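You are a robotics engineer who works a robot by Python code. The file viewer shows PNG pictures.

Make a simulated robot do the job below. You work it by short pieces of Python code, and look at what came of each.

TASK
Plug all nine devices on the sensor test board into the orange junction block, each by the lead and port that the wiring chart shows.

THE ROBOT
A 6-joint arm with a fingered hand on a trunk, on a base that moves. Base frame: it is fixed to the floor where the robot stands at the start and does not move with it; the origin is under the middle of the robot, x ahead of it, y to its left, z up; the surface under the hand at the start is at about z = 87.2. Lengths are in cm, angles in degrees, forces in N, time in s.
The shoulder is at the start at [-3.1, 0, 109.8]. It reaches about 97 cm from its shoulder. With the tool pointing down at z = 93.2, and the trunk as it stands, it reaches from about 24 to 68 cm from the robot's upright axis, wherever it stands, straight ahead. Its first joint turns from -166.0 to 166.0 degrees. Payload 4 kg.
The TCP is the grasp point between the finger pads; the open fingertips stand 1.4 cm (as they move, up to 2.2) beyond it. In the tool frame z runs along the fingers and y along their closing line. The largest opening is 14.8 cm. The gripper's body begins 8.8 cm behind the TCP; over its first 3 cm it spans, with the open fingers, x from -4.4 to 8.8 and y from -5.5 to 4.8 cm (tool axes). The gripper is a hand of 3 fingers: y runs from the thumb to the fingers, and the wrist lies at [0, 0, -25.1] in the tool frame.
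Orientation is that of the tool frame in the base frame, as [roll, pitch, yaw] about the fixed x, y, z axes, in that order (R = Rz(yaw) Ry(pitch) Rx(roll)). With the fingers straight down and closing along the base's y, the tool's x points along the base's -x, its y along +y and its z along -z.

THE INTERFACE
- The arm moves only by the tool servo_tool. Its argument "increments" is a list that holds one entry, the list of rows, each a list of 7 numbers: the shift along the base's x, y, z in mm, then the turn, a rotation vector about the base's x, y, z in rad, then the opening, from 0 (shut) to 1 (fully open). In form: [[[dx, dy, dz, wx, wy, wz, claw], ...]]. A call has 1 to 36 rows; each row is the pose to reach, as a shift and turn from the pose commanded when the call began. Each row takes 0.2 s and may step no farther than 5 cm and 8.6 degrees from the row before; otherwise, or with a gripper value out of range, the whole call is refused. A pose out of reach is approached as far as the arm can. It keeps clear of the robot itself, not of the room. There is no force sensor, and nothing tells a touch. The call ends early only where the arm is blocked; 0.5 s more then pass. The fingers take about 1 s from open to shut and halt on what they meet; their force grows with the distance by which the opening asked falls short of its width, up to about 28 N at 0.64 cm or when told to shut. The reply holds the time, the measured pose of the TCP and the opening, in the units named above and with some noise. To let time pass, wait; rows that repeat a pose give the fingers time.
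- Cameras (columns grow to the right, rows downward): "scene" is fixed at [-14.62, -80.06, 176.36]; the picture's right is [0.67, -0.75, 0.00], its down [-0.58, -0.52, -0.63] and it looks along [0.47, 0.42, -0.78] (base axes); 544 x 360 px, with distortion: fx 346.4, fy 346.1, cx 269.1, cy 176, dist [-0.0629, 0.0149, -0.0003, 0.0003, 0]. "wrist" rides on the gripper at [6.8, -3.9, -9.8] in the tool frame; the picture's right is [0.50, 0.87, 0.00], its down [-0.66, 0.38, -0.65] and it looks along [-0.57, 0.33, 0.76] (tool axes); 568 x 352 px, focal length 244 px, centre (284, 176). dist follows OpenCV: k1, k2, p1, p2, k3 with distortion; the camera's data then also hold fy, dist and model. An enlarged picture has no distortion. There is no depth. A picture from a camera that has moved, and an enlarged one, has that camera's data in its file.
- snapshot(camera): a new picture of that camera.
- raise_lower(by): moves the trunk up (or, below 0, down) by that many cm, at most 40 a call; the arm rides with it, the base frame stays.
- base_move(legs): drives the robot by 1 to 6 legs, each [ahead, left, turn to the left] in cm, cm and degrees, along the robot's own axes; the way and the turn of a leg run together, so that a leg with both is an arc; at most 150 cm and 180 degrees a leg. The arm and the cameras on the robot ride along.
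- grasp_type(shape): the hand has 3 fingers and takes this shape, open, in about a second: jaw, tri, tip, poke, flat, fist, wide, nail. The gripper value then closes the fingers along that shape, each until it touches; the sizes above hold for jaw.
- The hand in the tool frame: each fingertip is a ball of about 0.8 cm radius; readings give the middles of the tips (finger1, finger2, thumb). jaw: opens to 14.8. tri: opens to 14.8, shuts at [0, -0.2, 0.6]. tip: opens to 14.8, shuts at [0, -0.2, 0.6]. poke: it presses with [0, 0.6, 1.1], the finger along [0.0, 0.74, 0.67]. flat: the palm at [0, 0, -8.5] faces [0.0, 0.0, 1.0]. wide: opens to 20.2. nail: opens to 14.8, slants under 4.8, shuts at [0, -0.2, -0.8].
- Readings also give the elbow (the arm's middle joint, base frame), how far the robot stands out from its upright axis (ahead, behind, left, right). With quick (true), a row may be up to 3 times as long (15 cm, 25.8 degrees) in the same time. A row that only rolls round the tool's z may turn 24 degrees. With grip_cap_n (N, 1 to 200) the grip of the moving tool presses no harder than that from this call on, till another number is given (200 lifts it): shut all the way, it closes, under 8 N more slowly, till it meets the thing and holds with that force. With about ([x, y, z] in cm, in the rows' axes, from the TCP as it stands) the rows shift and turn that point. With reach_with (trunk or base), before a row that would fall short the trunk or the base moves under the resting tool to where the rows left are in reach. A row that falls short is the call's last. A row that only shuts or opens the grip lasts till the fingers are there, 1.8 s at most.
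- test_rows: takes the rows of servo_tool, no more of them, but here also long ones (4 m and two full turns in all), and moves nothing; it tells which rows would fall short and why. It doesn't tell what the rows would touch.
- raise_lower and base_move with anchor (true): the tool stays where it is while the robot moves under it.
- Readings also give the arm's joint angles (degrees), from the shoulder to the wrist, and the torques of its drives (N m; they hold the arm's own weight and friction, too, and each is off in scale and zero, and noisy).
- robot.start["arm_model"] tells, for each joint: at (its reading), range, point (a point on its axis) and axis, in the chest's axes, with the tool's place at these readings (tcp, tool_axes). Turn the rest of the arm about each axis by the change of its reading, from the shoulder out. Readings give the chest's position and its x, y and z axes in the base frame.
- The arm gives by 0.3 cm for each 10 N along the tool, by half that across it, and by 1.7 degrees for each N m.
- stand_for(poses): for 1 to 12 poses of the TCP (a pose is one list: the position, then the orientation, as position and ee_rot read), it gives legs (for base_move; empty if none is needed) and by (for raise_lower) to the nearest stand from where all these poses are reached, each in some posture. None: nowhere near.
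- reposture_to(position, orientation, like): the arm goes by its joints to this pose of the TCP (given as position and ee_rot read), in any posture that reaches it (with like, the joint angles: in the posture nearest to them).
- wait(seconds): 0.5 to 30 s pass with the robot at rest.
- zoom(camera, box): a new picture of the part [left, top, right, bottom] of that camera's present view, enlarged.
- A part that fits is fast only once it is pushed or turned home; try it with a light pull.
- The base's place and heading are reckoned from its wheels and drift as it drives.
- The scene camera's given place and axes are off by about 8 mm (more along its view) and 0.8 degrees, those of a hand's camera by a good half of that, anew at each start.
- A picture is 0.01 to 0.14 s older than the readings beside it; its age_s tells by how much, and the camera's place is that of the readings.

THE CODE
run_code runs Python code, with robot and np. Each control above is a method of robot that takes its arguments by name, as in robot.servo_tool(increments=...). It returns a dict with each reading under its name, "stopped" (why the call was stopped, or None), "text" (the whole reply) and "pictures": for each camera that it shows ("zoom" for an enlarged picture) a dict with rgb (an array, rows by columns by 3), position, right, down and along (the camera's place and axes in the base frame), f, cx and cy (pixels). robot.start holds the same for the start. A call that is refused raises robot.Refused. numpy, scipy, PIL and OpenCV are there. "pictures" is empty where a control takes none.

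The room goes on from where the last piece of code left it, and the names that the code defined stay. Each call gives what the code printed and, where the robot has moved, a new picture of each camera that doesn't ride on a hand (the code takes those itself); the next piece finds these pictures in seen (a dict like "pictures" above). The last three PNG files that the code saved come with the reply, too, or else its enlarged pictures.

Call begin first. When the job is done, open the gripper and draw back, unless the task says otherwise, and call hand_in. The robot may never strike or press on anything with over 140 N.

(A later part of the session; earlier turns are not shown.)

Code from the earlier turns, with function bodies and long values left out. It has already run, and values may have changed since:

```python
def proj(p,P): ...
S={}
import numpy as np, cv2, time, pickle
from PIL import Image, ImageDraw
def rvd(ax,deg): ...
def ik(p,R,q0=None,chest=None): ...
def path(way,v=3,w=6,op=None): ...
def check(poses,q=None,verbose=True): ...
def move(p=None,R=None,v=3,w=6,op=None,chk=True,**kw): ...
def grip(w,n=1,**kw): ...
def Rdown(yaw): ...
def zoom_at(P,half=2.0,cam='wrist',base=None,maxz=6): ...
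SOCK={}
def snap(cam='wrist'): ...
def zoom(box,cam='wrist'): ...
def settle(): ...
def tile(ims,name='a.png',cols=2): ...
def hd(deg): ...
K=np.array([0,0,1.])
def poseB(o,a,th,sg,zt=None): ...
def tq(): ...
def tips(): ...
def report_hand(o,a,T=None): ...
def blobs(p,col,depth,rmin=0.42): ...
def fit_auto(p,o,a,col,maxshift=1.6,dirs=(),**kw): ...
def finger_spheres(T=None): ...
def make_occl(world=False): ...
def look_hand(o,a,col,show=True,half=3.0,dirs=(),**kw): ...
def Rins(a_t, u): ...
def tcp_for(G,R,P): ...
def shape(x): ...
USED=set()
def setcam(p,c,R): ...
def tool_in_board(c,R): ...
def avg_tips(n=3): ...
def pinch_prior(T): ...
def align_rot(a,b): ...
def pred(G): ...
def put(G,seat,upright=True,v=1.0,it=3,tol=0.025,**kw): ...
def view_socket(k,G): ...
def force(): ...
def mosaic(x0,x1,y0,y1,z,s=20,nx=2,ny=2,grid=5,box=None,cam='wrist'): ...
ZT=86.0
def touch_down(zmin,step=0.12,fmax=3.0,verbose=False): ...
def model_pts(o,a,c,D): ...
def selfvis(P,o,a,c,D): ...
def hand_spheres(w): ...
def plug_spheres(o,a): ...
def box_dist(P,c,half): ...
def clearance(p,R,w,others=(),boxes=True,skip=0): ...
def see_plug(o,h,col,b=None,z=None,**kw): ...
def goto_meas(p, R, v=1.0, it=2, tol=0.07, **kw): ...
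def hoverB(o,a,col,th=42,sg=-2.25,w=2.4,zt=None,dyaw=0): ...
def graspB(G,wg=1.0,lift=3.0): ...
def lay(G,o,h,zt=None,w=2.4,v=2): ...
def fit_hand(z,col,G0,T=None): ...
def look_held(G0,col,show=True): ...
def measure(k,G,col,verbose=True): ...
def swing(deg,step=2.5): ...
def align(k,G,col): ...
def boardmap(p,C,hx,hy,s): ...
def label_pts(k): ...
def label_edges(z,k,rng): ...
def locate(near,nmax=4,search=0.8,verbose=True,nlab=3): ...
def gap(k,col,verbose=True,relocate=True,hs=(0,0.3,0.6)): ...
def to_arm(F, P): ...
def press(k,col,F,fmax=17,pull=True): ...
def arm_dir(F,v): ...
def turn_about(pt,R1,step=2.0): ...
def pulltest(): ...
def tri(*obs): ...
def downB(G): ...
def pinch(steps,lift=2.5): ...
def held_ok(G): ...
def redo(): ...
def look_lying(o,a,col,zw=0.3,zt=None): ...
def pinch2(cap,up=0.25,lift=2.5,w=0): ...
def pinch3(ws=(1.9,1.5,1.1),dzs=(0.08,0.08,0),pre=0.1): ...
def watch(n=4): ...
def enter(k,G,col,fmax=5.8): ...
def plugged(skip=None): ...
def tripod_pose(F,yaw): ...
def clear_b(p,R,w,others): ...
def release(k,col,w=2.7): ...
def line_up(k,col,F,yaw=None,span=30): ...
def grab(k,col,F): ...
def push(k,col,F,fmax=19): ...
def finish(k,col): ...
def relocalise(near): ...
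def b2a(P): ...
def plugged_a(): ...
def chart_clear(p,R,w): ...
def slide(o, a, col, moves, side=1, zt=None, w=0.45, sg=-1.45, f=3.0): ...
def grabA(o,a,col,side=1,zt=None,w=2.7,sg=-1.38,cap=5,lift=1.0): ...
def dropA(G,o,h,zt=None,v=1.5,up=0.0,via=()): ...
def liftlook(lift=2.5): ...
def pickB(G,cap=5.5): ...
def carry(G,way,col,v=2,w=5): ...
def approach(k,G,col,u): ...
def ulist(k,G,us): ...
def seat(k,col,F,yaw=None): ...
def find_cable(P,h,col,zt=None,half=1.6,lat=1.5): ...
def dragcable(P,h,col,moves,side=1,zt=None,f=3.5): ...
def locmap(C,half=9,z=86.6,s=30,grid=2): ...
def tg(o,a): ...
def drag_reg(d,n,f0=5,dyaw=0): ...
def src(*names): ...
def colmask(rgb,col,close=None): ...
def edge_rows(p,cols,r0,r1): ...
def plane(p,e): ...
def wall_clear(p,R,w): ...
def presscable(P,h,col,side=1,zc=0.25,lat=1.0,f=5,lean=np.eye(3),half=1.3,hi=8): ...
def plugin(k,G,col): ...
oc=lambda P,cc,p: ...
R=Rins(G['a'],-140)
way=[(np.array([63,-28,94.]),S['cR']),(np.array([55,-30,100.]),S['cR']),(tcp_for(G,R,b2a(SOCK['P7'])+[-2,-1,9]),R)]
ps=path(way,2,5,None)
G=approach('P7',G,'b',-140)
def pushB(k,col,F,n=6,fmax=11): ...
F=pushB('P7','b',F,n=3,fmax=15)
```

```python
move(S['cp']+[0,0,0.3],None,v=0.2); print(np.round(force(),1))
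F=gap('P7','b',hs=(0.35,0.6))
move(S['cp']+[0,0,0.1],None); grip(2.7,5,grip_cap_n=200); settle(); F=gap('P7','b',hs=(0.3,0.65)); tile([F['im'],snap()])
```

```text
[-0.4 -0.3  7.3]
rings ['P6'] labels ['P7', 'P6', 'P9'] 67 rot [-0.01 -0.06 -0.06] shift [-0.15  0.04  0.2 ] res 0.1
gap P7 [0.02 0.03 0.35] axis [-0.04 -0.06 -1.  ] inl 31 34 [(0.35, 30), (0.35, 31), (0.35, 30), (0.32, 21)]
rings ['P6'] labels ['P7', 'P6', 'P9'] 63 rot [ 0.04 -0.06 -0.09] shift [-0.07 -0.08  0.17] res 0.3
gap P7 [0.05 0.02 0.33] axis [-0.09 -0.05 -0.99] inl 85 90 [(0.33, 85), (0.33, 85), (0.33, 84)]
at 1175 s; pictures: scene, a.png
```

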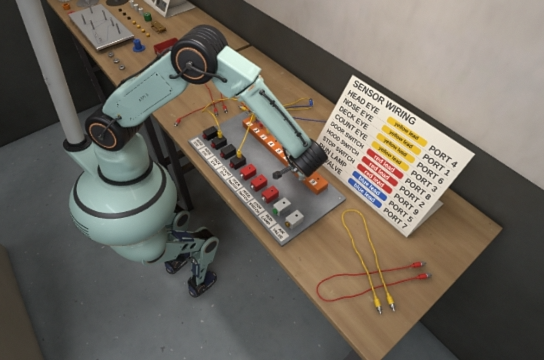

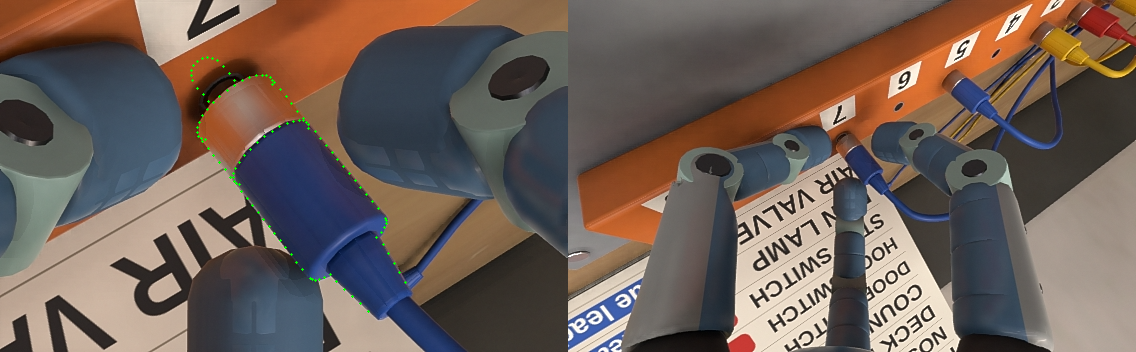

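```python
move(S['cp']+[0,0,0.45],None); settle(); F=gap('P7','b',hs=(0.3,0.65)); F=seat('P7','b',F); tile([F['im'],snap()])
```

```text
rings ['P6'] labels ['P7', 'P6', 'P5'] 80 rot [ 0.08 -0.07  0.02] shift [-0.06 -0.05  0.18] res 0.1
gap P7 [0.04 0.02 0.34] axis [-0.09 -0.04 -1.  ] inl 89 98 [(0.34, 87), (0.34, 88), (0.34, 89)]
yaw 41 clear 0.5
rings ['P4'] labels ['P7', 'P6', 'P8'] 82 rot [0.12 0.11 0.04] shift [-0.08  0.11  0.16] res 0.2
gap P7 [0.01 0.03 0.42] axis [-0.03 -0.05 -1.  ] inl 78 87 [(0.41, 77), (0.41, 76), (0.42, 78)]
   in tool [ 0.08 -0.3   0.34] [-0.04  0.03  1.  ]
grab 1.69 [ 0.94  0.45  0.39 -1.12  0.53  0.38 -0.03 -1.12  0.48]
gap P7 [ 0.01 -0.    0.33] axis [-0.03  0.   -1.  ] inl 22 25 [(0.33, 22), (0.33, 22), (0.32, 22)]
   centre [0.13 0.03 2.55]
push [(-0.04, 5.6), (-0.04, 5.6), (-0.04, 9.2), (0.32, 9.3), (0.33, 12.2), (0.36, 15.2), (0.45, 17.7), (0.5, 21.7)] [ 4.1 -0.5 21.7] [ 0.06  0.01 -0.51]
rings ['P4'] labels ['P7', 'P6', 'P8'] 84 rot [ 0.13  0.11 -0.  ] shift [0.05 0.11 0.18] res 0.2
gap P7 [-0.02  0.    0.1 ] axis [ 0.09 -0.02 -1.  ] inl 18 23 [(0.03, 17), (0.17, 17), (0.89, 16), (0.13, 17), (0.1, 18)]
pull True [(0.02, 15.9), (0.06, 9.9), (0.1, 6.1), (0.21, 2.2), (0.24, -1.6), (0.24, 0.5), (0.17, -3.6), (0.19, -4.3)]
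  back [ 2.2 -0.8  6.2] 0.18
rings ['P4'] labels ['P7', 'P6', 'P8'] 63 rot [0.06 0.07 0.05] shift [-0.07  0.11  0.16] res 0.2
gap P7 [-0.05  0.01  0.25] axis [ 0.13 -0.03 -0.99] inl 73 85 [(0.25, 73), (0.24, 73), (0.22, 71), (0.24, 73)]
NOT DONE P7
at 1194 s; pictures: scene, a.png
```

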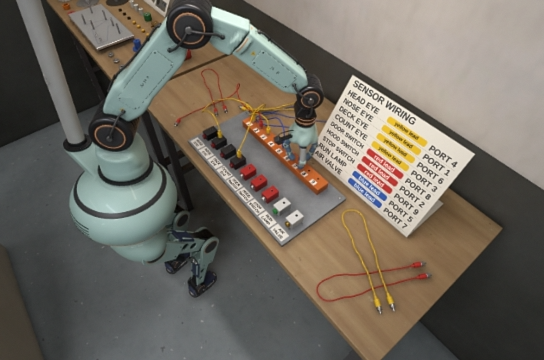

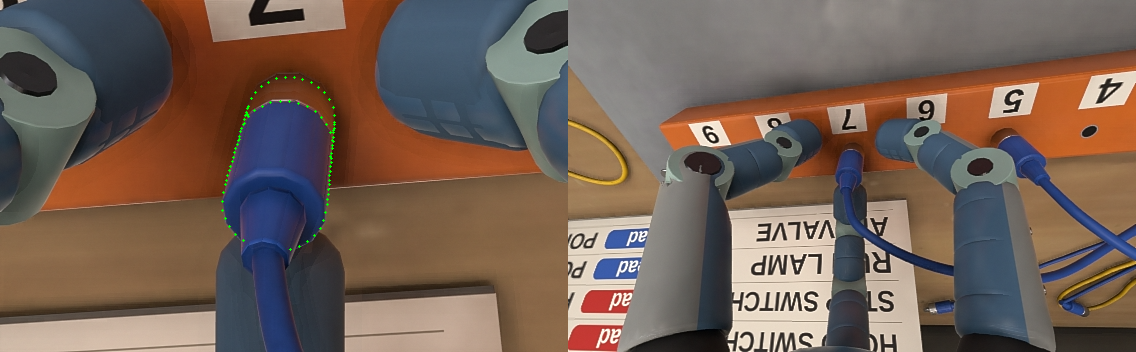

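```python
move(S['cp']+[0,0,6],None,v=1.5,op=4.5)
R=Rins(np.array([0,-0.72,0.69]),-130); p=b2a(SOCK['P7'])+[-3,-1,7.0]; print(clearance(p,R,7,plugged_a()),chart_clear(p,R,7))
move(p+[0,0,4],R,op=7); move(p,R); settle()
F=gap('P7','b',hs=(0,0.3)); F5=gap('P5','b',relocate=False,hs=(0,0.3)); tile([F['z'],F5['z'],F['im'],snap()])
```

```text
{'pl0': 24.26, 'pl1': 14.55, 'pl2': 22.9, 'pl3': 18.97, 'pl4': 15.16, 'pl5': 8.32, 'board': 5.71, 'blk': 2.86} 9.44
rings ['P6', 'P4'] labels ['P7', 'P6', 'P5'] 84 rot [ 0.02 -0.1  -0.  ] shift [-0.11  0.04  0.13] res 0.2
gap P7 [ 0.   -0.   -0.14] axis [-0.06 -0.03 -1.  ] inl 70 76 [(-0.13, 69), (-0.23, 51), (-0.13, 68), (-0.14, 70)]
gap P5 [ 0.01  0.   -0.05] axis [-0.03 -0.06 -1.  ] inl 79 86 [(-0.05, 79), (-0.05, 79), (-0.05, 79), (-0.05, 79)]
at 1199 s; pictures: scene, a.png
```

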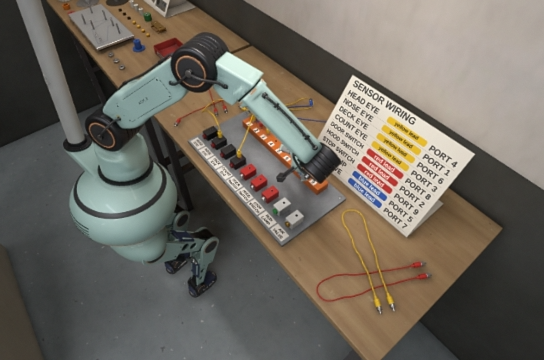

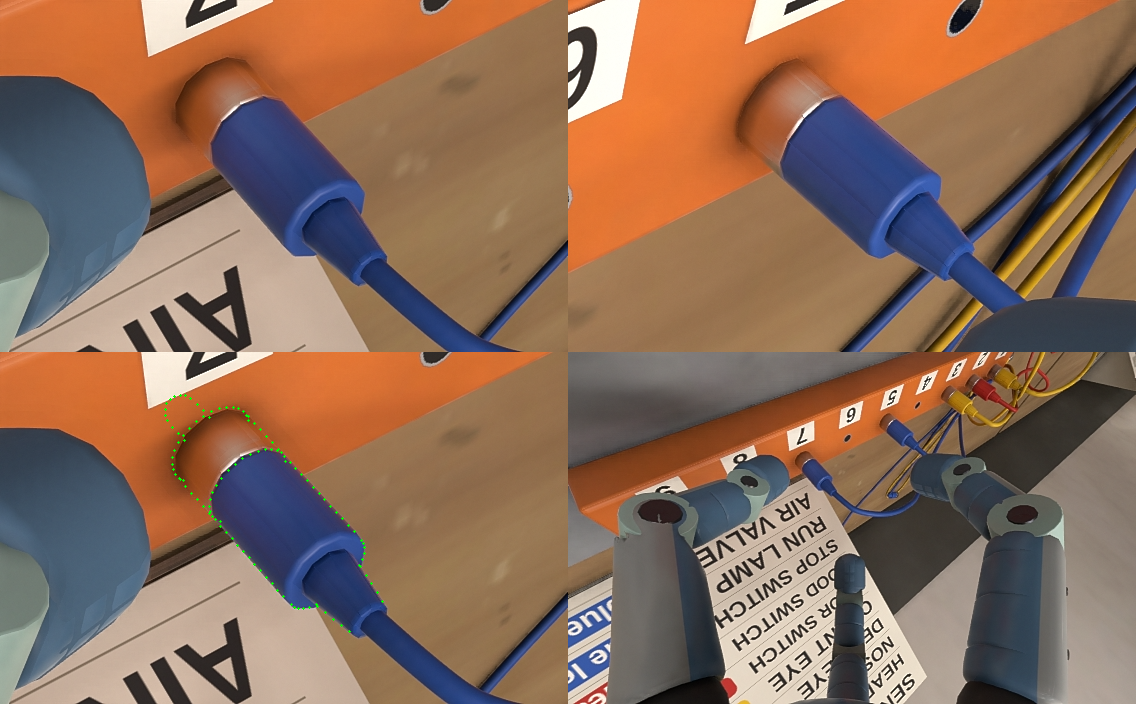

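```python
USED.add('P7')
move(S['cp']+[0,0,10],None,v=2,op=7)
move([52,-8,118],rvd([0,1,0],8)@Rdown(60),op=14.8); settle()
im=mosaic(40,84,-40,18,86.6,s=19,nx=3,ny=2); im.save('m.png'); tile([zoom([170,55,345,175],'scene'),snap()])
```

```text
at 1204 s; pictures: scene, m.png, a.png
```

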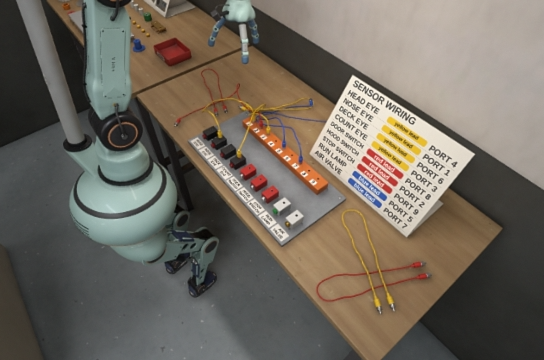

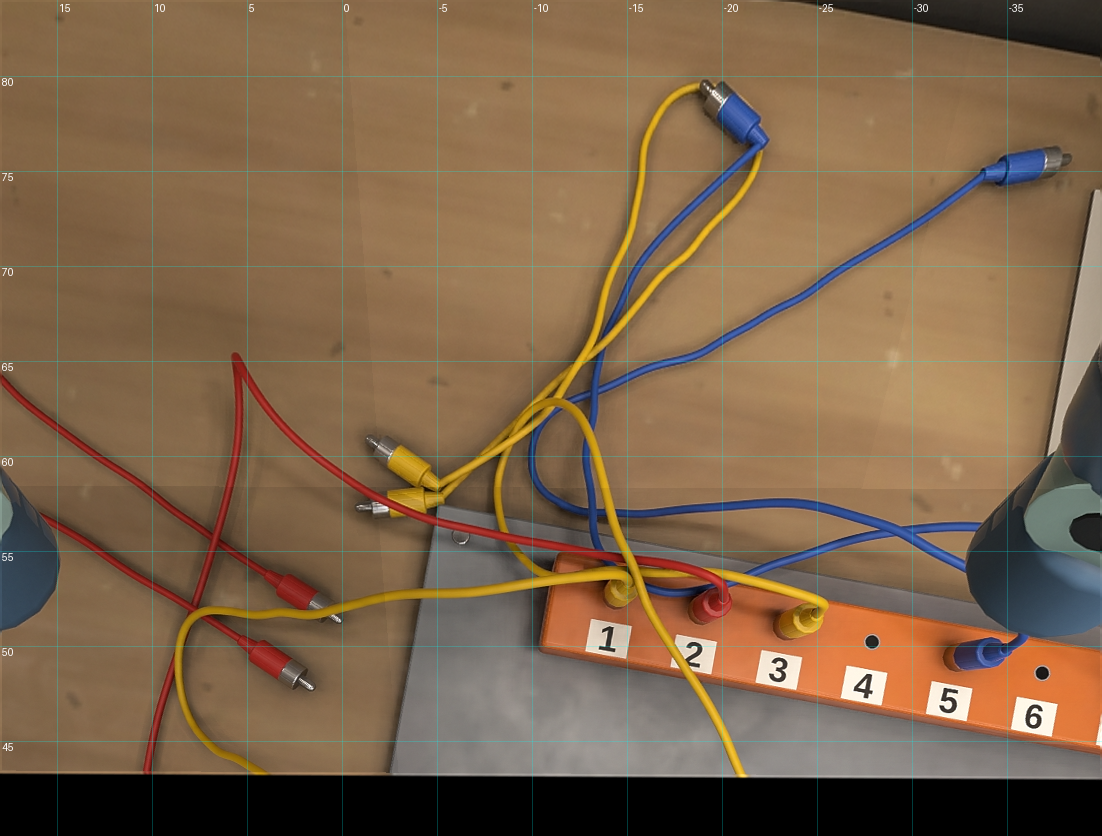

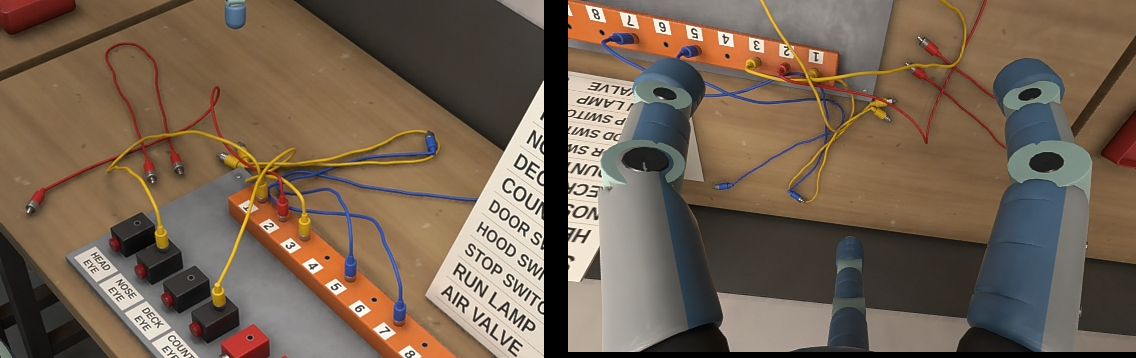

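```python
move([66,-12,106],rvd([0,1,0],-5)@Rdown(60),op=14.8); settle()
tile([zoom_at([77.5,-20,86.5],4.5),zoom_at([65,-13,86.5],4.5),zoom_at([59,-5,86.5],5),snap()])
im=mosaic(52,84,-28,8,86.4,s=26,nx=2,ny=2,grid=2); im.save('m.png')
```

```text
at 1206 s; pictures: scene, a.png, m.png
```

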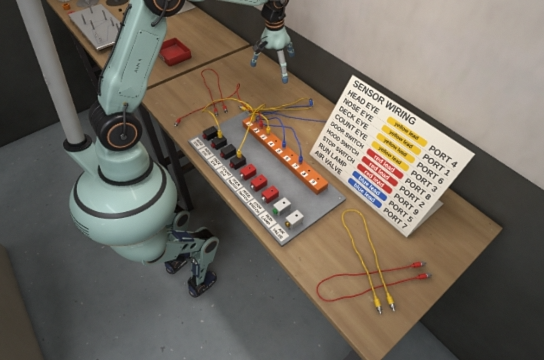

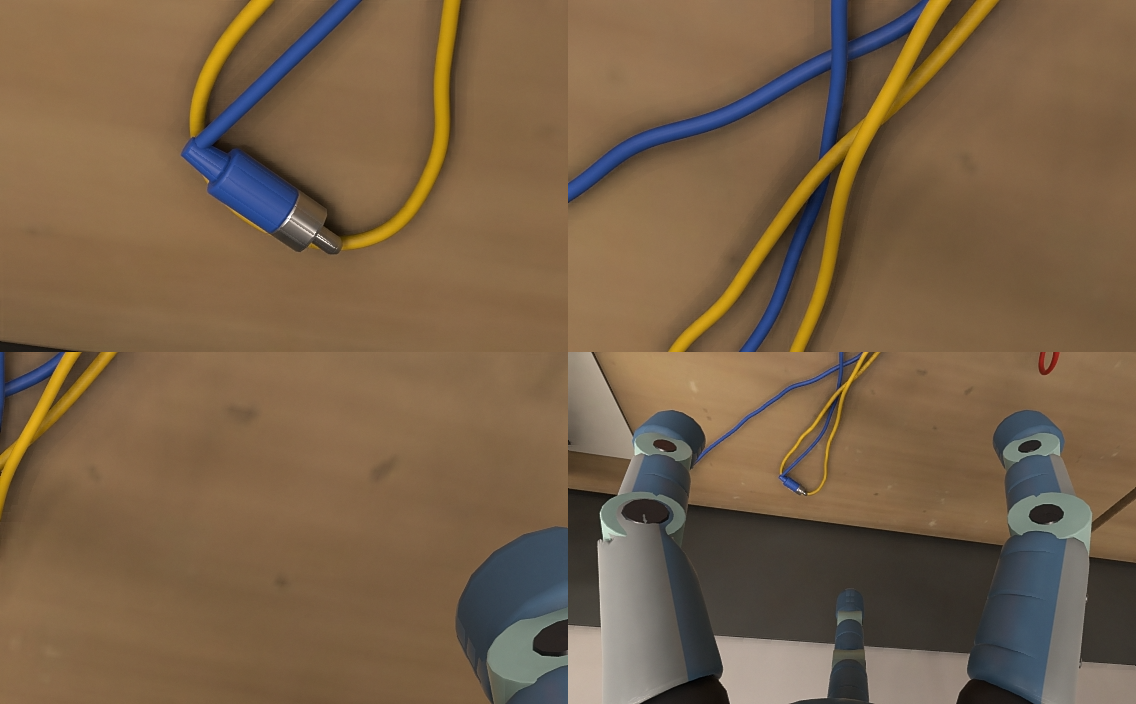

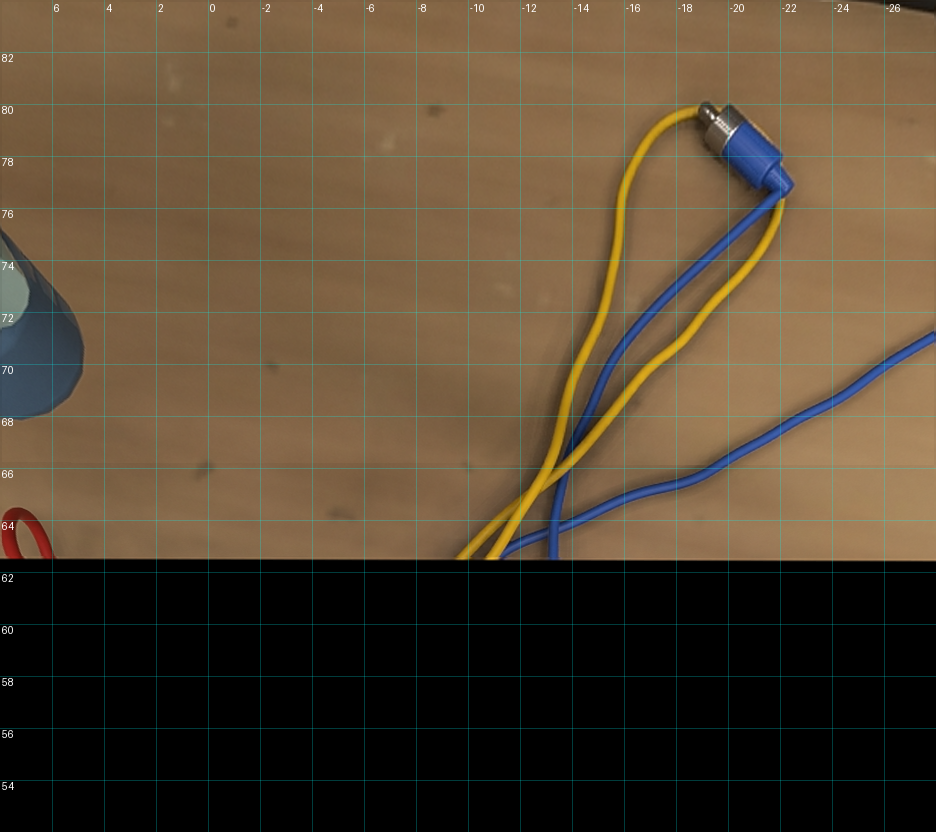

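```python
Rk=rvd([0,1,0],-6)@rvd(hd(-8),20)@Rdown(82); print(np.round(Rk[:,2],2))
wk=5.5; th_t=np.array([0,-(wk/2+0.8),0.6]); T0=np.array([76.3,-17.5,ZT+0.8]); p0=T0-Rk@th_t
H=hand_spheres(wk); Pw=p0+H[:,:3]@Rk.T; print('lowest per finger',[round(float((Pw[i*11:(i+1)*11,2]-H[i*11:(i+1)*11,3]).min()-ZT),2) for i in range(3)], wall_clear(p0,Rk,wk),chart_clear(p0,Rk,wk))
for d in([0,0],[2.5,12],[2.5,25],[0,34]): print(ik(p0+[d[0],d[1],0],Rk,S['r']['joint angles']))
move(p0+[-3,0,10],Rk,op=wk,grip_cap_n=200); move(p0+[0,0,2.5],Rk,v=1.5); settle()
z=zoom_at(T0,4.5); im=Image.fromarray(np.asarray(z['rgb']).astype(np.uint8)); d=ImageDraw.Draw(im)
Tt=S['p']+S['R']@tips()[2]; print(Tt); c=proj(z,np.array([[Tt[0]+0.8*np.cos(t),Tt[1]+0.8*np.sin(t),ZT+0.3] for t in np.linspace(0,6.3,30)])); d.line([tuple(q) for q in c],fill=(0,255,0)); tile([im,snap()])
```

```text
[ 0.15  0.34 -0.93]
lowest per finger [1.65, 2.28, 0.08] 7.35 10.64
(array([  20.409,   51.913,    0.   ,   58.356,   27.912,   63.15 , -116.458]), np.float64(4.889401611542153e-15))
(array([   9.643,   50.233,    0.   ,   60.956,   26.884,   57.689, -106.666]), np.float64(3.305828892278618e-14))
(array([ -1.923,  48.537,   0.   ,  64.222,  24.838,  51.584, -95.668]), np.float64(4.627660359048483e-13))
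(array([-10.285,  46.077,   0.   ,  69.59 ,  23.18 ,  45.819, -87.967]), np.float64(2.8358723372947124e-14))
[ 76.295 -17.626  89.396]
at 1210 s; pictures: scene, a.png
```

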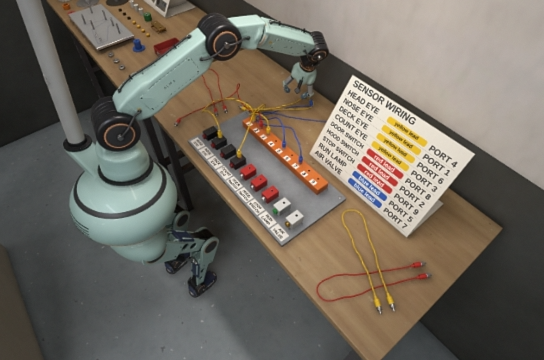

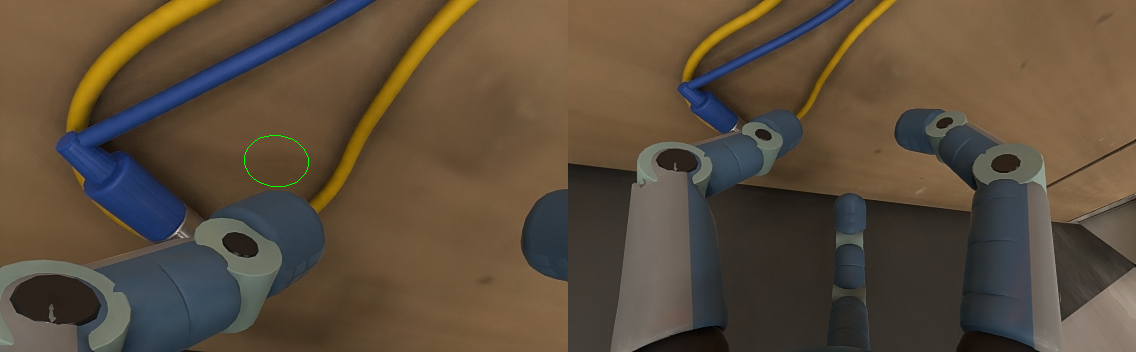

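```python
move(S['cp']+[0,0,-1.7],None,v=0.6); print(touch_down(p0[2]-0.6,step=0.12,fmax=2.5),S['p']-p0)
drag_reg([1.5,6],8,f0=2.5); im0=snap(); drag_reg([1.2,7],9,f0=2.5)
tile([im0,snap(),zoom([215,70,345,155],'scene')])
```

```text
True [-0.027  0.06   0.036]
drag [77.95 -8.62 88.63] [-0.2 -1.7  3.1]
drag [79.26 -1.3  88.75] [-0.7 -2.3  2.7]
at 1227 s; pictures: scene, a.png
```

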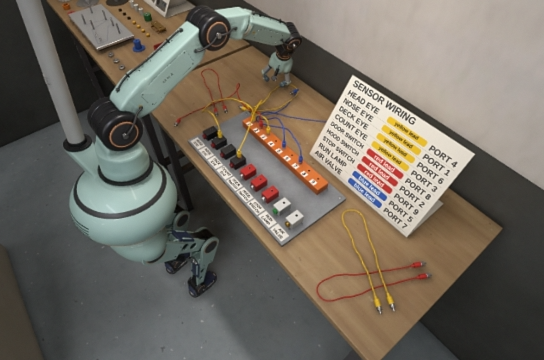

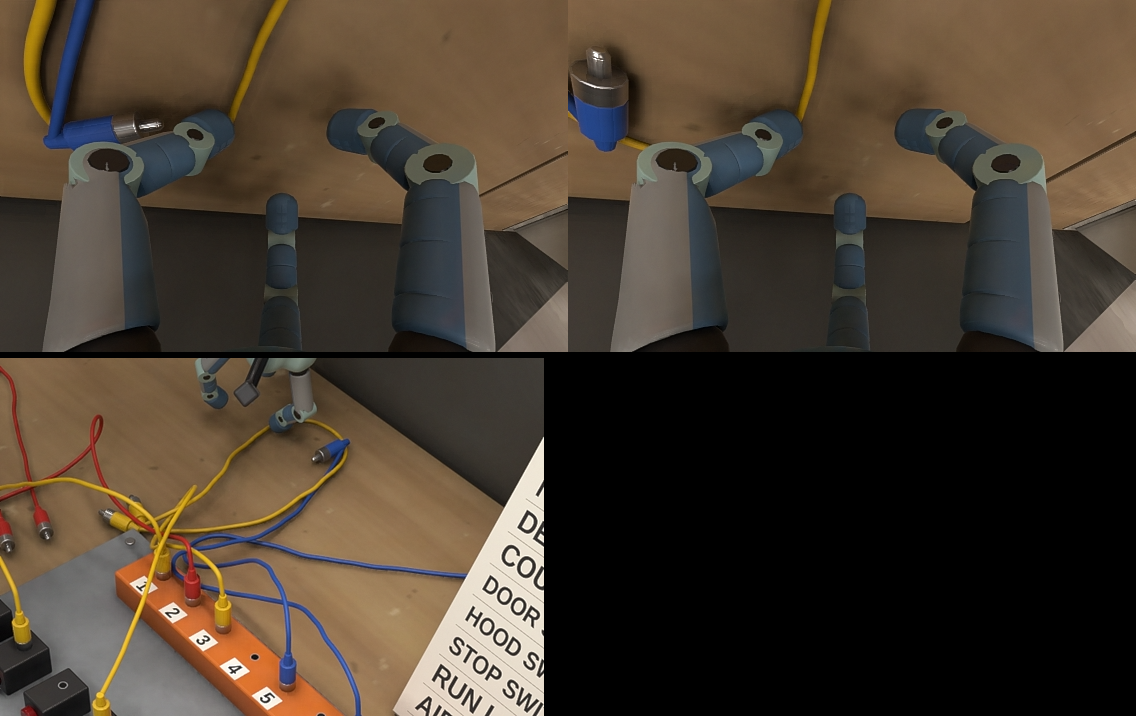

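```python
drag_reg([0.3,6],8,f0=2.5); s0=zoom([200,55,330,140],'scene'); drag_reg([0,6],8,f0=2.5)
tile([s0,zoom([200,55,330,140],'scene'),snap()])
```

```text
drag [79.43  4.6  88.78] [-0.4 -2.3  2.4]
drag [79.5  10.52 88.65] [-0.8 -3.4  3.7]
at 1238 s; pictures: scene, a.png
```

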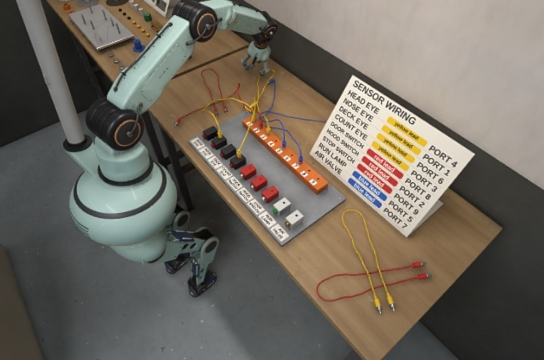

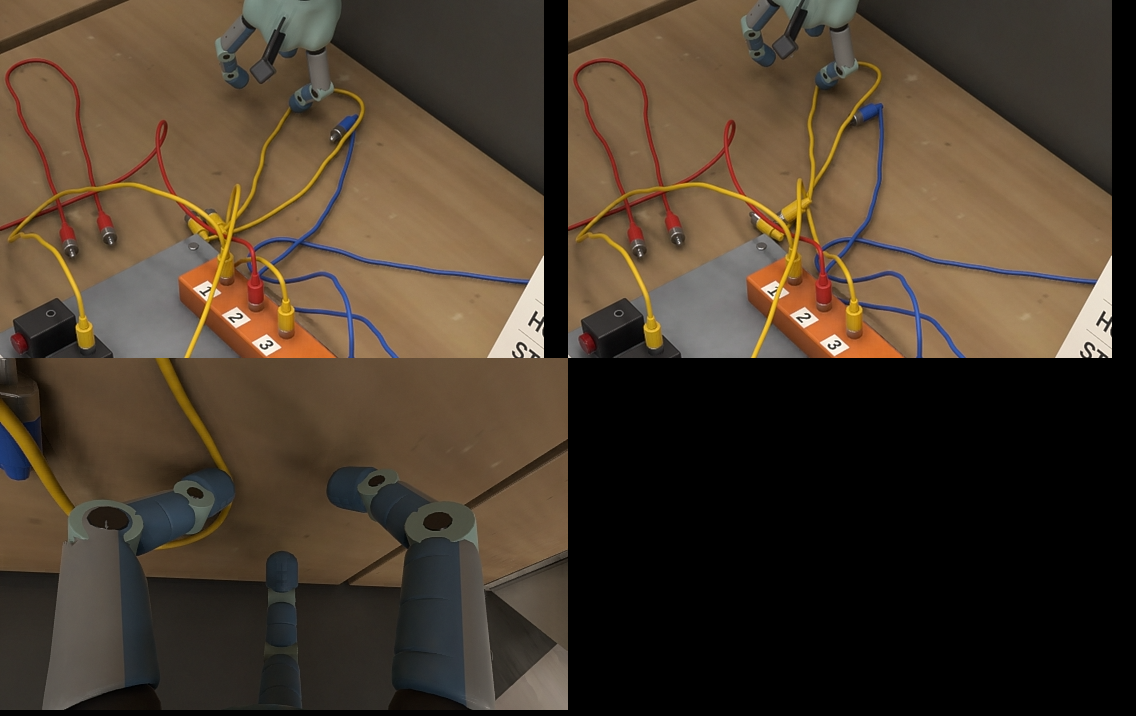

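```python
drag_reg([0,5],8,f0=2.5); s0=zoom([200,55,330,140],'scene'); drag_reg([0,5],8,f0=2.5)
tile([s0,zoom([200,55,330,140],'scene'),snap()])
```

```text
drag [79.44 15.52 88.74] [-0.4 -2.9  2.7]
drag [79.64 20.39 88.79] [-0.9 -3.8  2.8]
at 1249 s; pictures: scene, a.png
```

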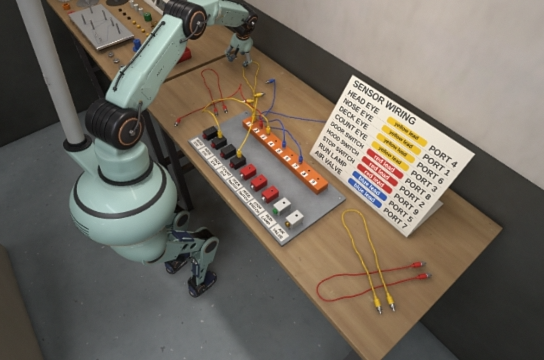

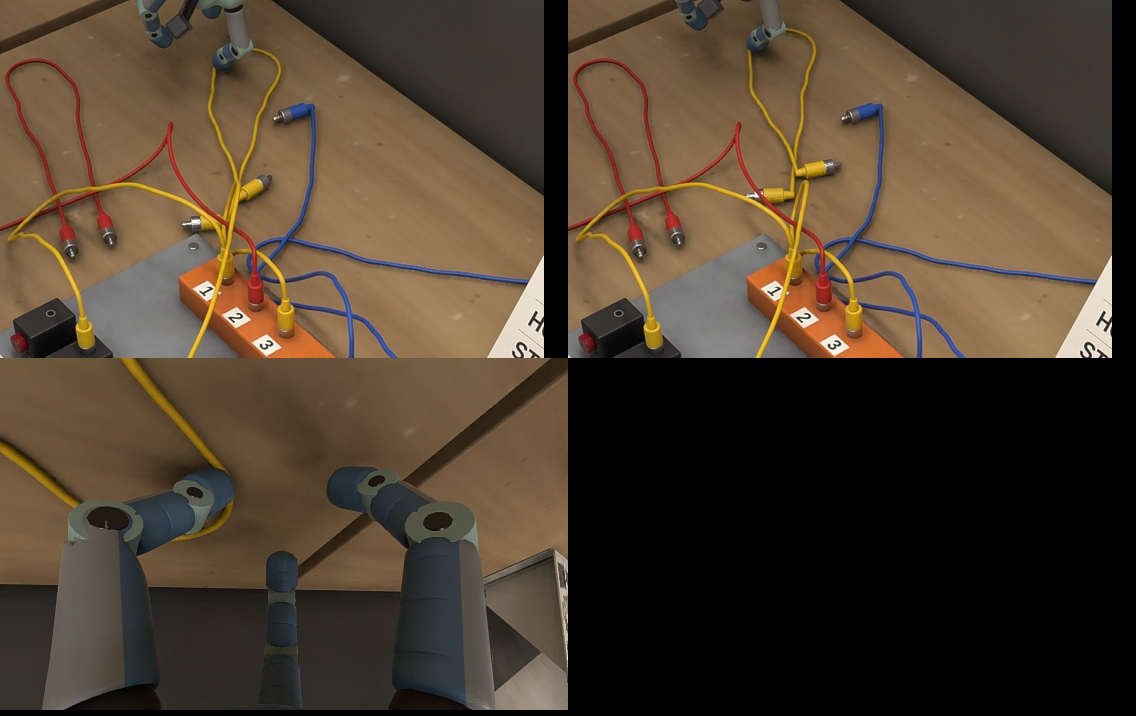

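```python
drag_reg([0,2.5],4,f0=2.5)
move(S['cp']+[0,-0.8,0.3],None,v=0.4); move(S['cp']+[0,0,1.5],None,v=0.5); move(S['cp']+[-3,-2,9],None,v=2)
move([58,2,116],rvd([0,1,0],5)@Rdown(60),op=14.8); settle()
im=mosaic(46,88,-24,30,86.6,s=20,nx=3,ny=2); im.save('m.png'); tile([zoom([170,55,345,175],'scene'),snap()])
```

```text
drag [79.67 22.98 88.73] [-0.  -3.4  2. ]
at 1260 s; pictures: scene, m.png, a.png
```

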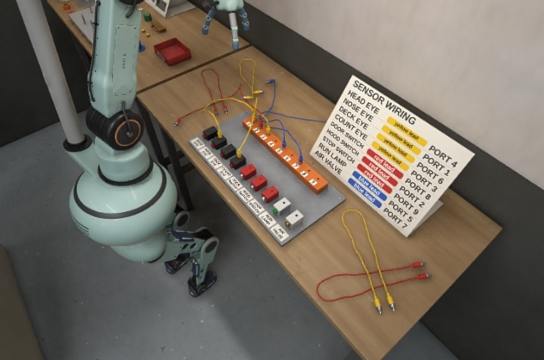

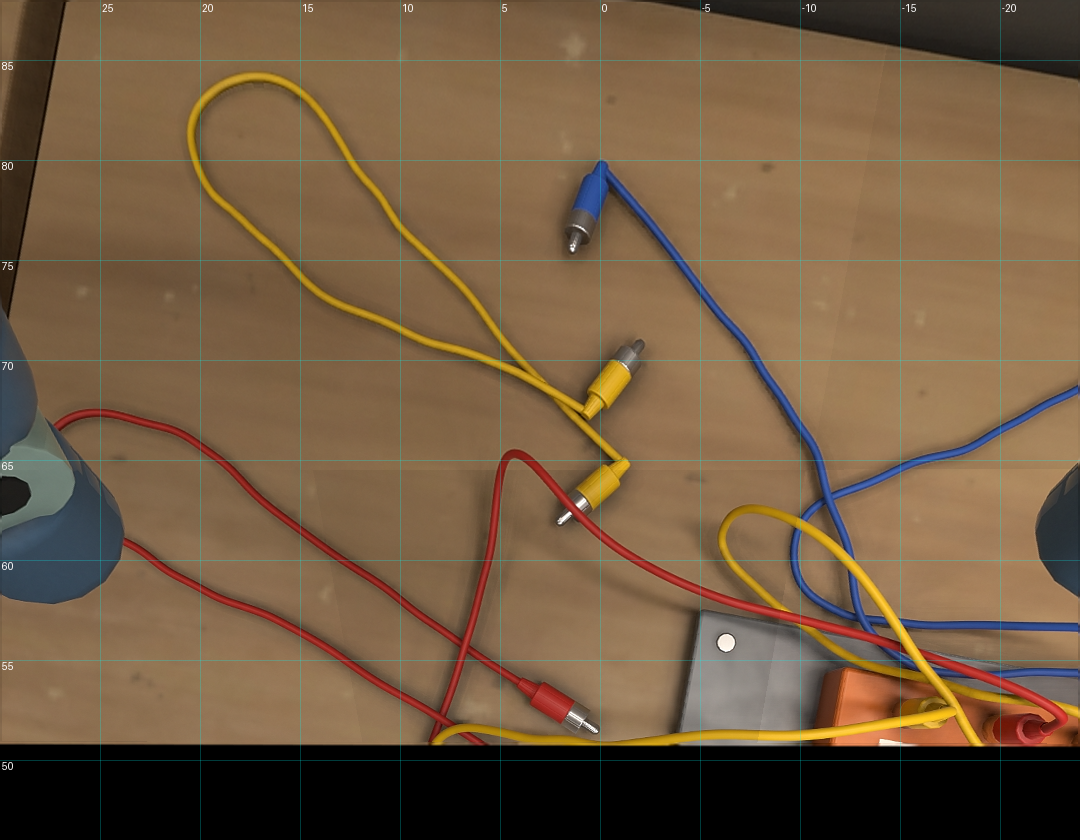

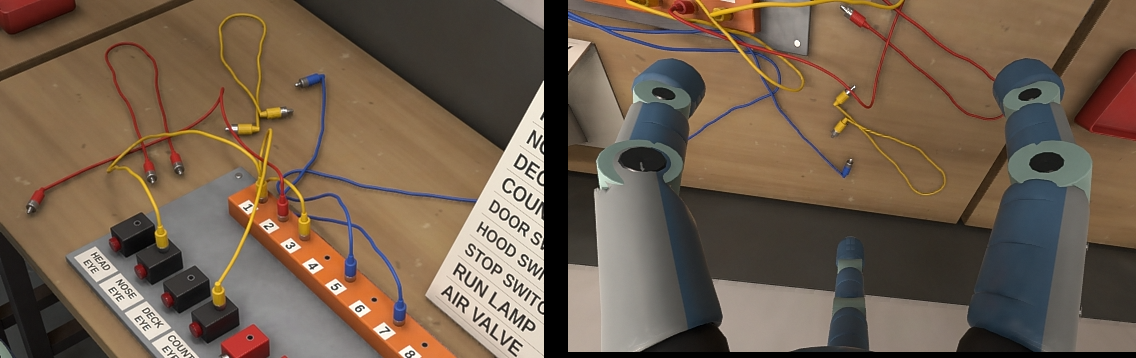

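```python
P=see_plug([70.3,-1.6],-38,'y'); move([70,-2,106],Rdown(52),op=3,w=8)
G=grabA(P['o'],P['a'],'y',side=1,w=2.8,lift=2.0); tile([G['im0'],G['im'],snap()])
```

```text
plug [70.18 -1.53 86.68] head -37.1 inl 76 114
chart 31.8
lying [70.03 -1.48 86.76] head -37.3 az -0.01 inl 80 95
touch True [ 0.13 -0.13  0.28]
grabA 1.59 [ 1.12  0.71  0.53 -1.24  0.8   0.49  0.02 -1.68  0.55]
inl 71 75 plug o [-1.203 -0.596  0.365] a [-0.94  -0.037 -0.338] tilt 109.8 | tips s [-2.289 -0.059 -1.172] dist [1.375 1.401 1.154]
at 1273 s; pictures: scene, a.png
```

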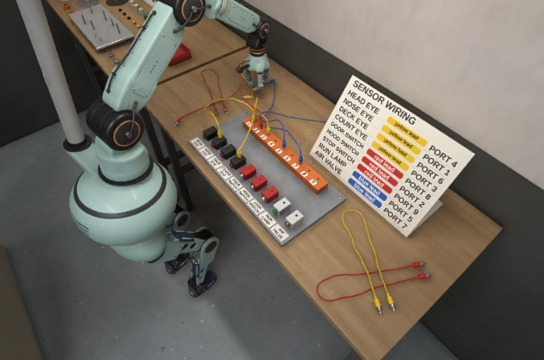

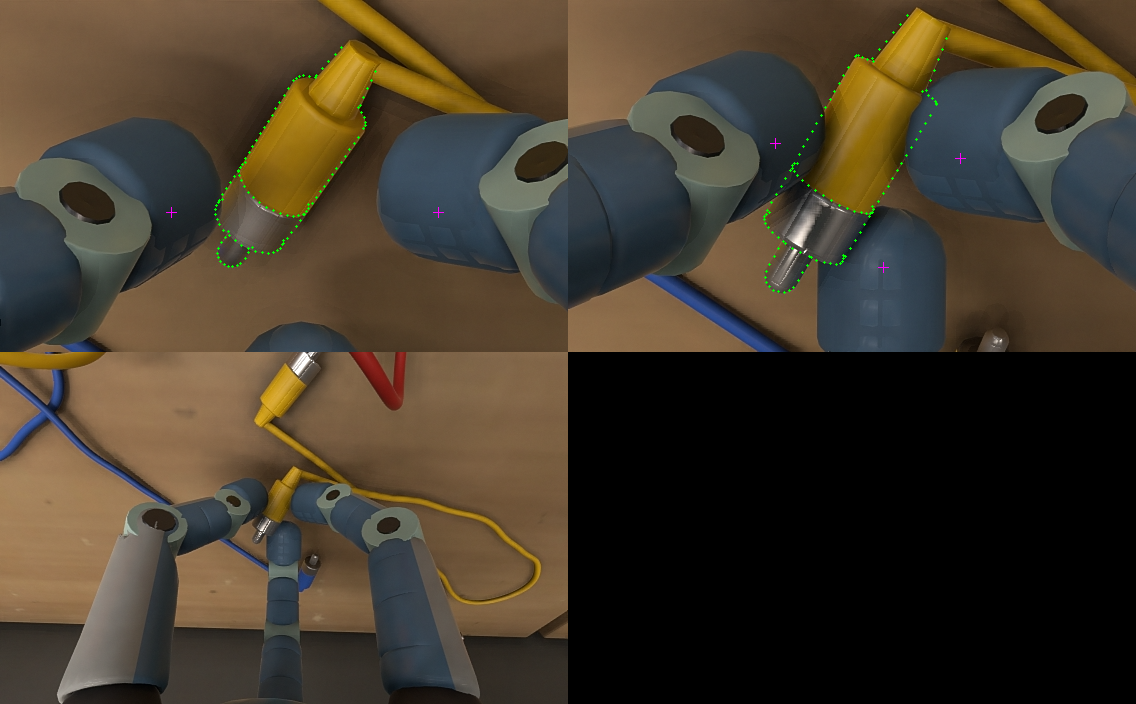

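```python
S['zA']-=0.1
o=dropA(G,[71.5,-15.5],-100,up=1.5,v=1.2)
move(S['cp']+[-1,0,6],None,op=6); settle()
P=see_plug(o[:2],-100,'y'); im=locmap([71,-9],half=12,s=28); im.save('m.png'); tile([P['im'],snap()])
```

```text
plug [ 71.09 -15.45  86.68] head -106.8 inl 100 112
at 1282 s; pictures: scene, m.png, a.png
```

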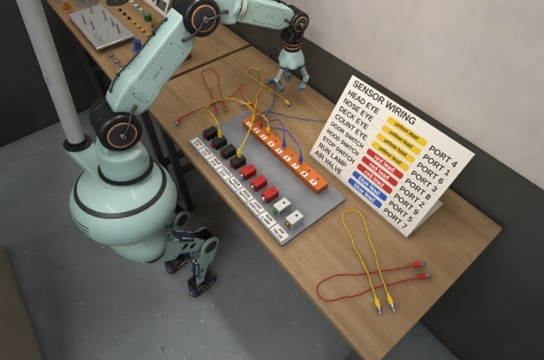

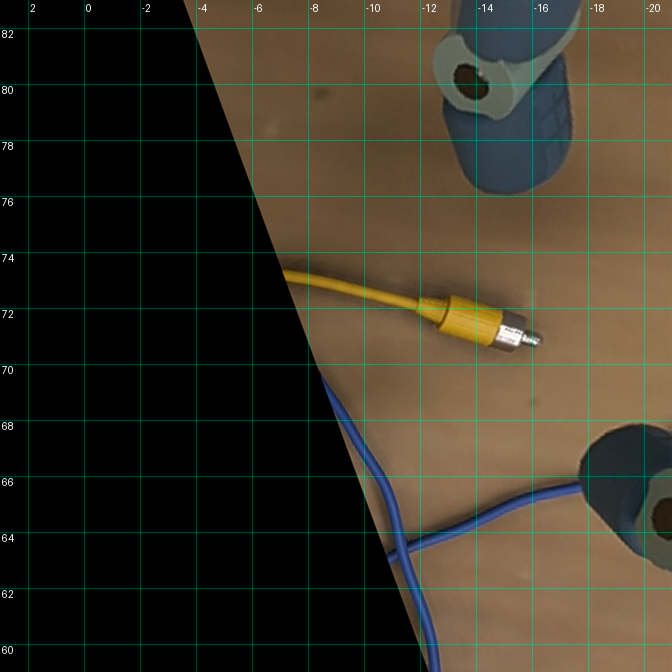

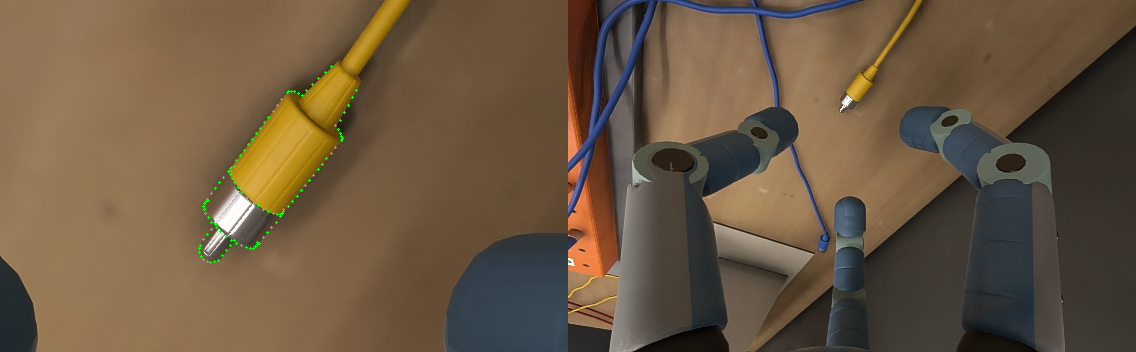

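```python
p,R=poseB(P['o'],P['a'],39,-2.15); print(wall_clear(p,R,2.4)); move(p+[-2,0,11],R,op=3,w=8)
G=hoverB(P['o'],P['a'],'y',th=39,sg=-2.15); G=pickB(G); tile([G['im0'],G['im'],G['b']])
ulist('P4',G,[-200,-190,-180,-160,-140,-120,-100])
```

```text
9.85
lying [ 71.18 -15.69  86.72] head -107.2 az 0.0 inl 46 47
lying [ 71.17 -15.61  86.76] head -106.4 az -0.01 inl 74 86
touch True rel [-0.1   0.02 -0.08] dz 0.03 [-0.6  1.   4.7]
pinch 1.45 [ 1.35  0.7   0.46 -1.3   0.6   0.5   0.02 -1.25  0.52]
   up 1.45 [ 1.25  0.63  0.44 -1.14  0.48  0.42  0.04 -0.91  0.31]
inl 53 55 spread 0.0 plug o [ 0.103 -0.689  2.325] a [ 0.021 -0.608  0.794] tilt 37.5 | tips s [-2.274 -2.249 -1.466] dist [1.198 1.219 1.401]
   held: s -2.26 off 0.16 colour 1.00
-200 plugs 0.82 chart 11.61 q [  40.   13.    0.  140.  136.   22. -151.] 0.0
-190 plugs 0.94 chart 11.44 q [  45.   14.    0.  138.  116.   27. -144.] 0.0
-180 plugs 0.85 chart 11.23 q [  49.   16.    0.  135.  101.   32. -140.] 0.0
-160 plugs 0.96 chart 10.27 q [  53.   21.    0.  126.   77.   43. -138.] 0.0
-140 plugs 1.01 chart 9.35 q [  54.   26.    0.  115.   60.   54. -140.] 0.0
-120 plugs -0.28 chart 9.02 q [  53.   32.    0.  104.   47.   65. -144.] 0.0
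-100 plugs -1.22 chart 8.41 q [  50.   37.    0.   92.   36.   75. -150.] 0.0
at 1299 s; pictures: scene, a.png
```

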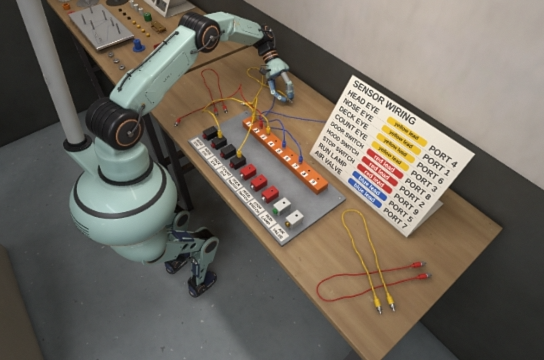

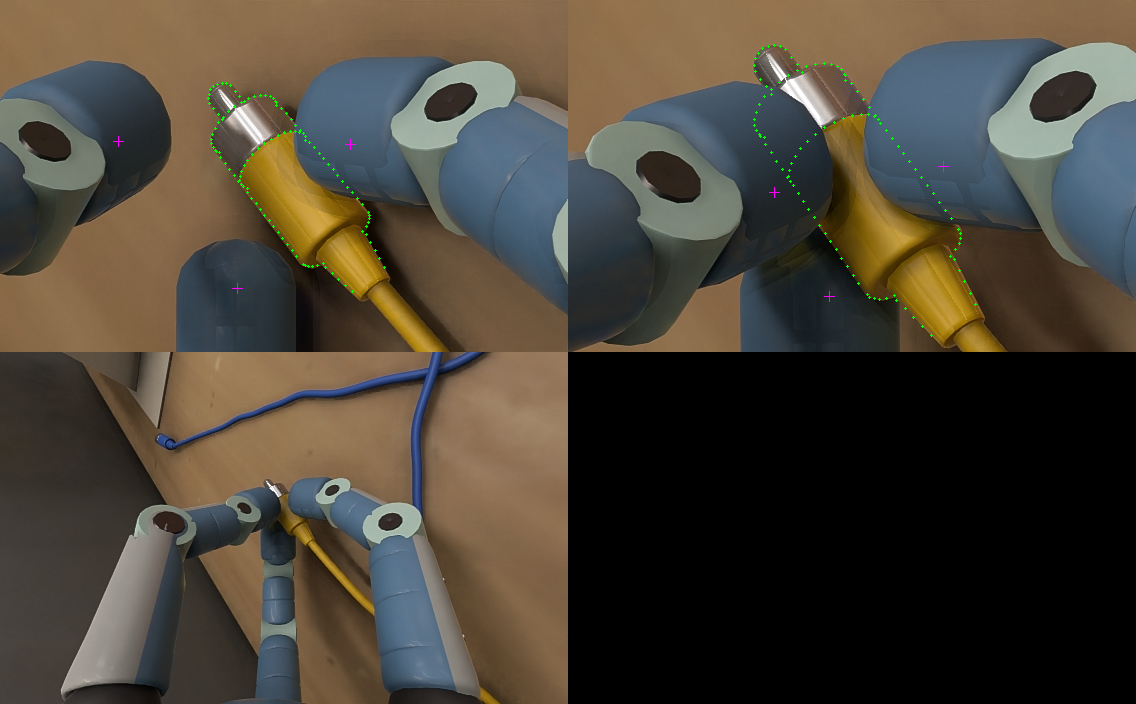

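```python
R=Rins(G['a'],-145)
way=[(np.array([68,-17,95.]),S['cR']),(np.array([58,-24,103.]),rvd(K,-20)@S['cR']),(tcp_for(G,R,b2a(SOCK['P4'])+[-1,-1,10]),R)]
ps=path(way,2,5,None); print(check(ps,verbose=False),min(chart_clear(q[0],q[1],1.1) for q in ps))
G=carry(G,way,'y'); im0=G['b']; G=approach('P4',G,'y',-145); tile([G['im'],G['b'],im0,zoom([170,55,400,205],'scene')])
```

```text
(np.float64(4.851480912816739e-09), np.float64(7.368444862950518), array([  57.784,   15.038,    0.   ,  114.337,   54.275,   60.513, -126.441])) 9.98
  tilt 38 54 55   held: s -2.16 off 0.14 colour 0.93
  tilt 38 54 56   held: s -2.20 off 0.12 colour 0.93
  tilt 41 53 56   held: s -2.20 off 0.22 colour 1.00
rings ['P4', 'P6'] labels ['P4', 'P3', 'P5'] 79 rot [-0.07  0.03 -0.04] shift [-0.08 -0.05  0.24] res 0.1
inl 52 56 spread 0.0 plug o [ 0.156 -0.764  2.26 ] a [ 0.033 -0.657  0.753] tilt 41.2 | tips s [-2.146 -2.246 -1.376] dist [1.233 1.252 1.394]
  seat [-0.066 -0.183  3.187] tip [-0.062 -0.193  2.437] axis [ 0.006 -0.014 -1.   ]
rings ['P4'] labels ['P4', 'P3', 'P5'] 69 rot [-0.02 -0.04  0.03] shift [-0.07 -0.06  0.17] res 0.1
inl 50 55 spread 0.0 plug o [ 0.134 -0.754  2.28 ] a [ 0.023 -0.66   0.751] tilt 41.4 | tips s [-2.165 -2.24  -1.377] dist [1.239 1.259 1.42 ]
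  seat [-0.024  0.078  1.974] tip [-0.022  0.073  1.224] axis [ 0.003 -0.007 -1.   ]
rings ['P4'] labels ['P4', 'P3', 'P5'] 59 rot [-0.01 -0.07 -0.04] shift [-0.21 -0.02  0.28] res 0.2
inl 52 55 spread 0.0 plug o [ 0.133 -0.767  2.279] a [ 0.022 -0.669  0.743] tilt 42.0 | tips s [-2.172 -2.244 -1.37 ] dist [1.24  1.263 1.424]
  seat [-0.002  0.121  1.418] tip [-0.006  0.111  0.668] axis [-0.006 -0.014 -1.   ]
   held: s -2.21 off 0.28 colour 0.88
at 1313 s; pictures: scene, a.png
```

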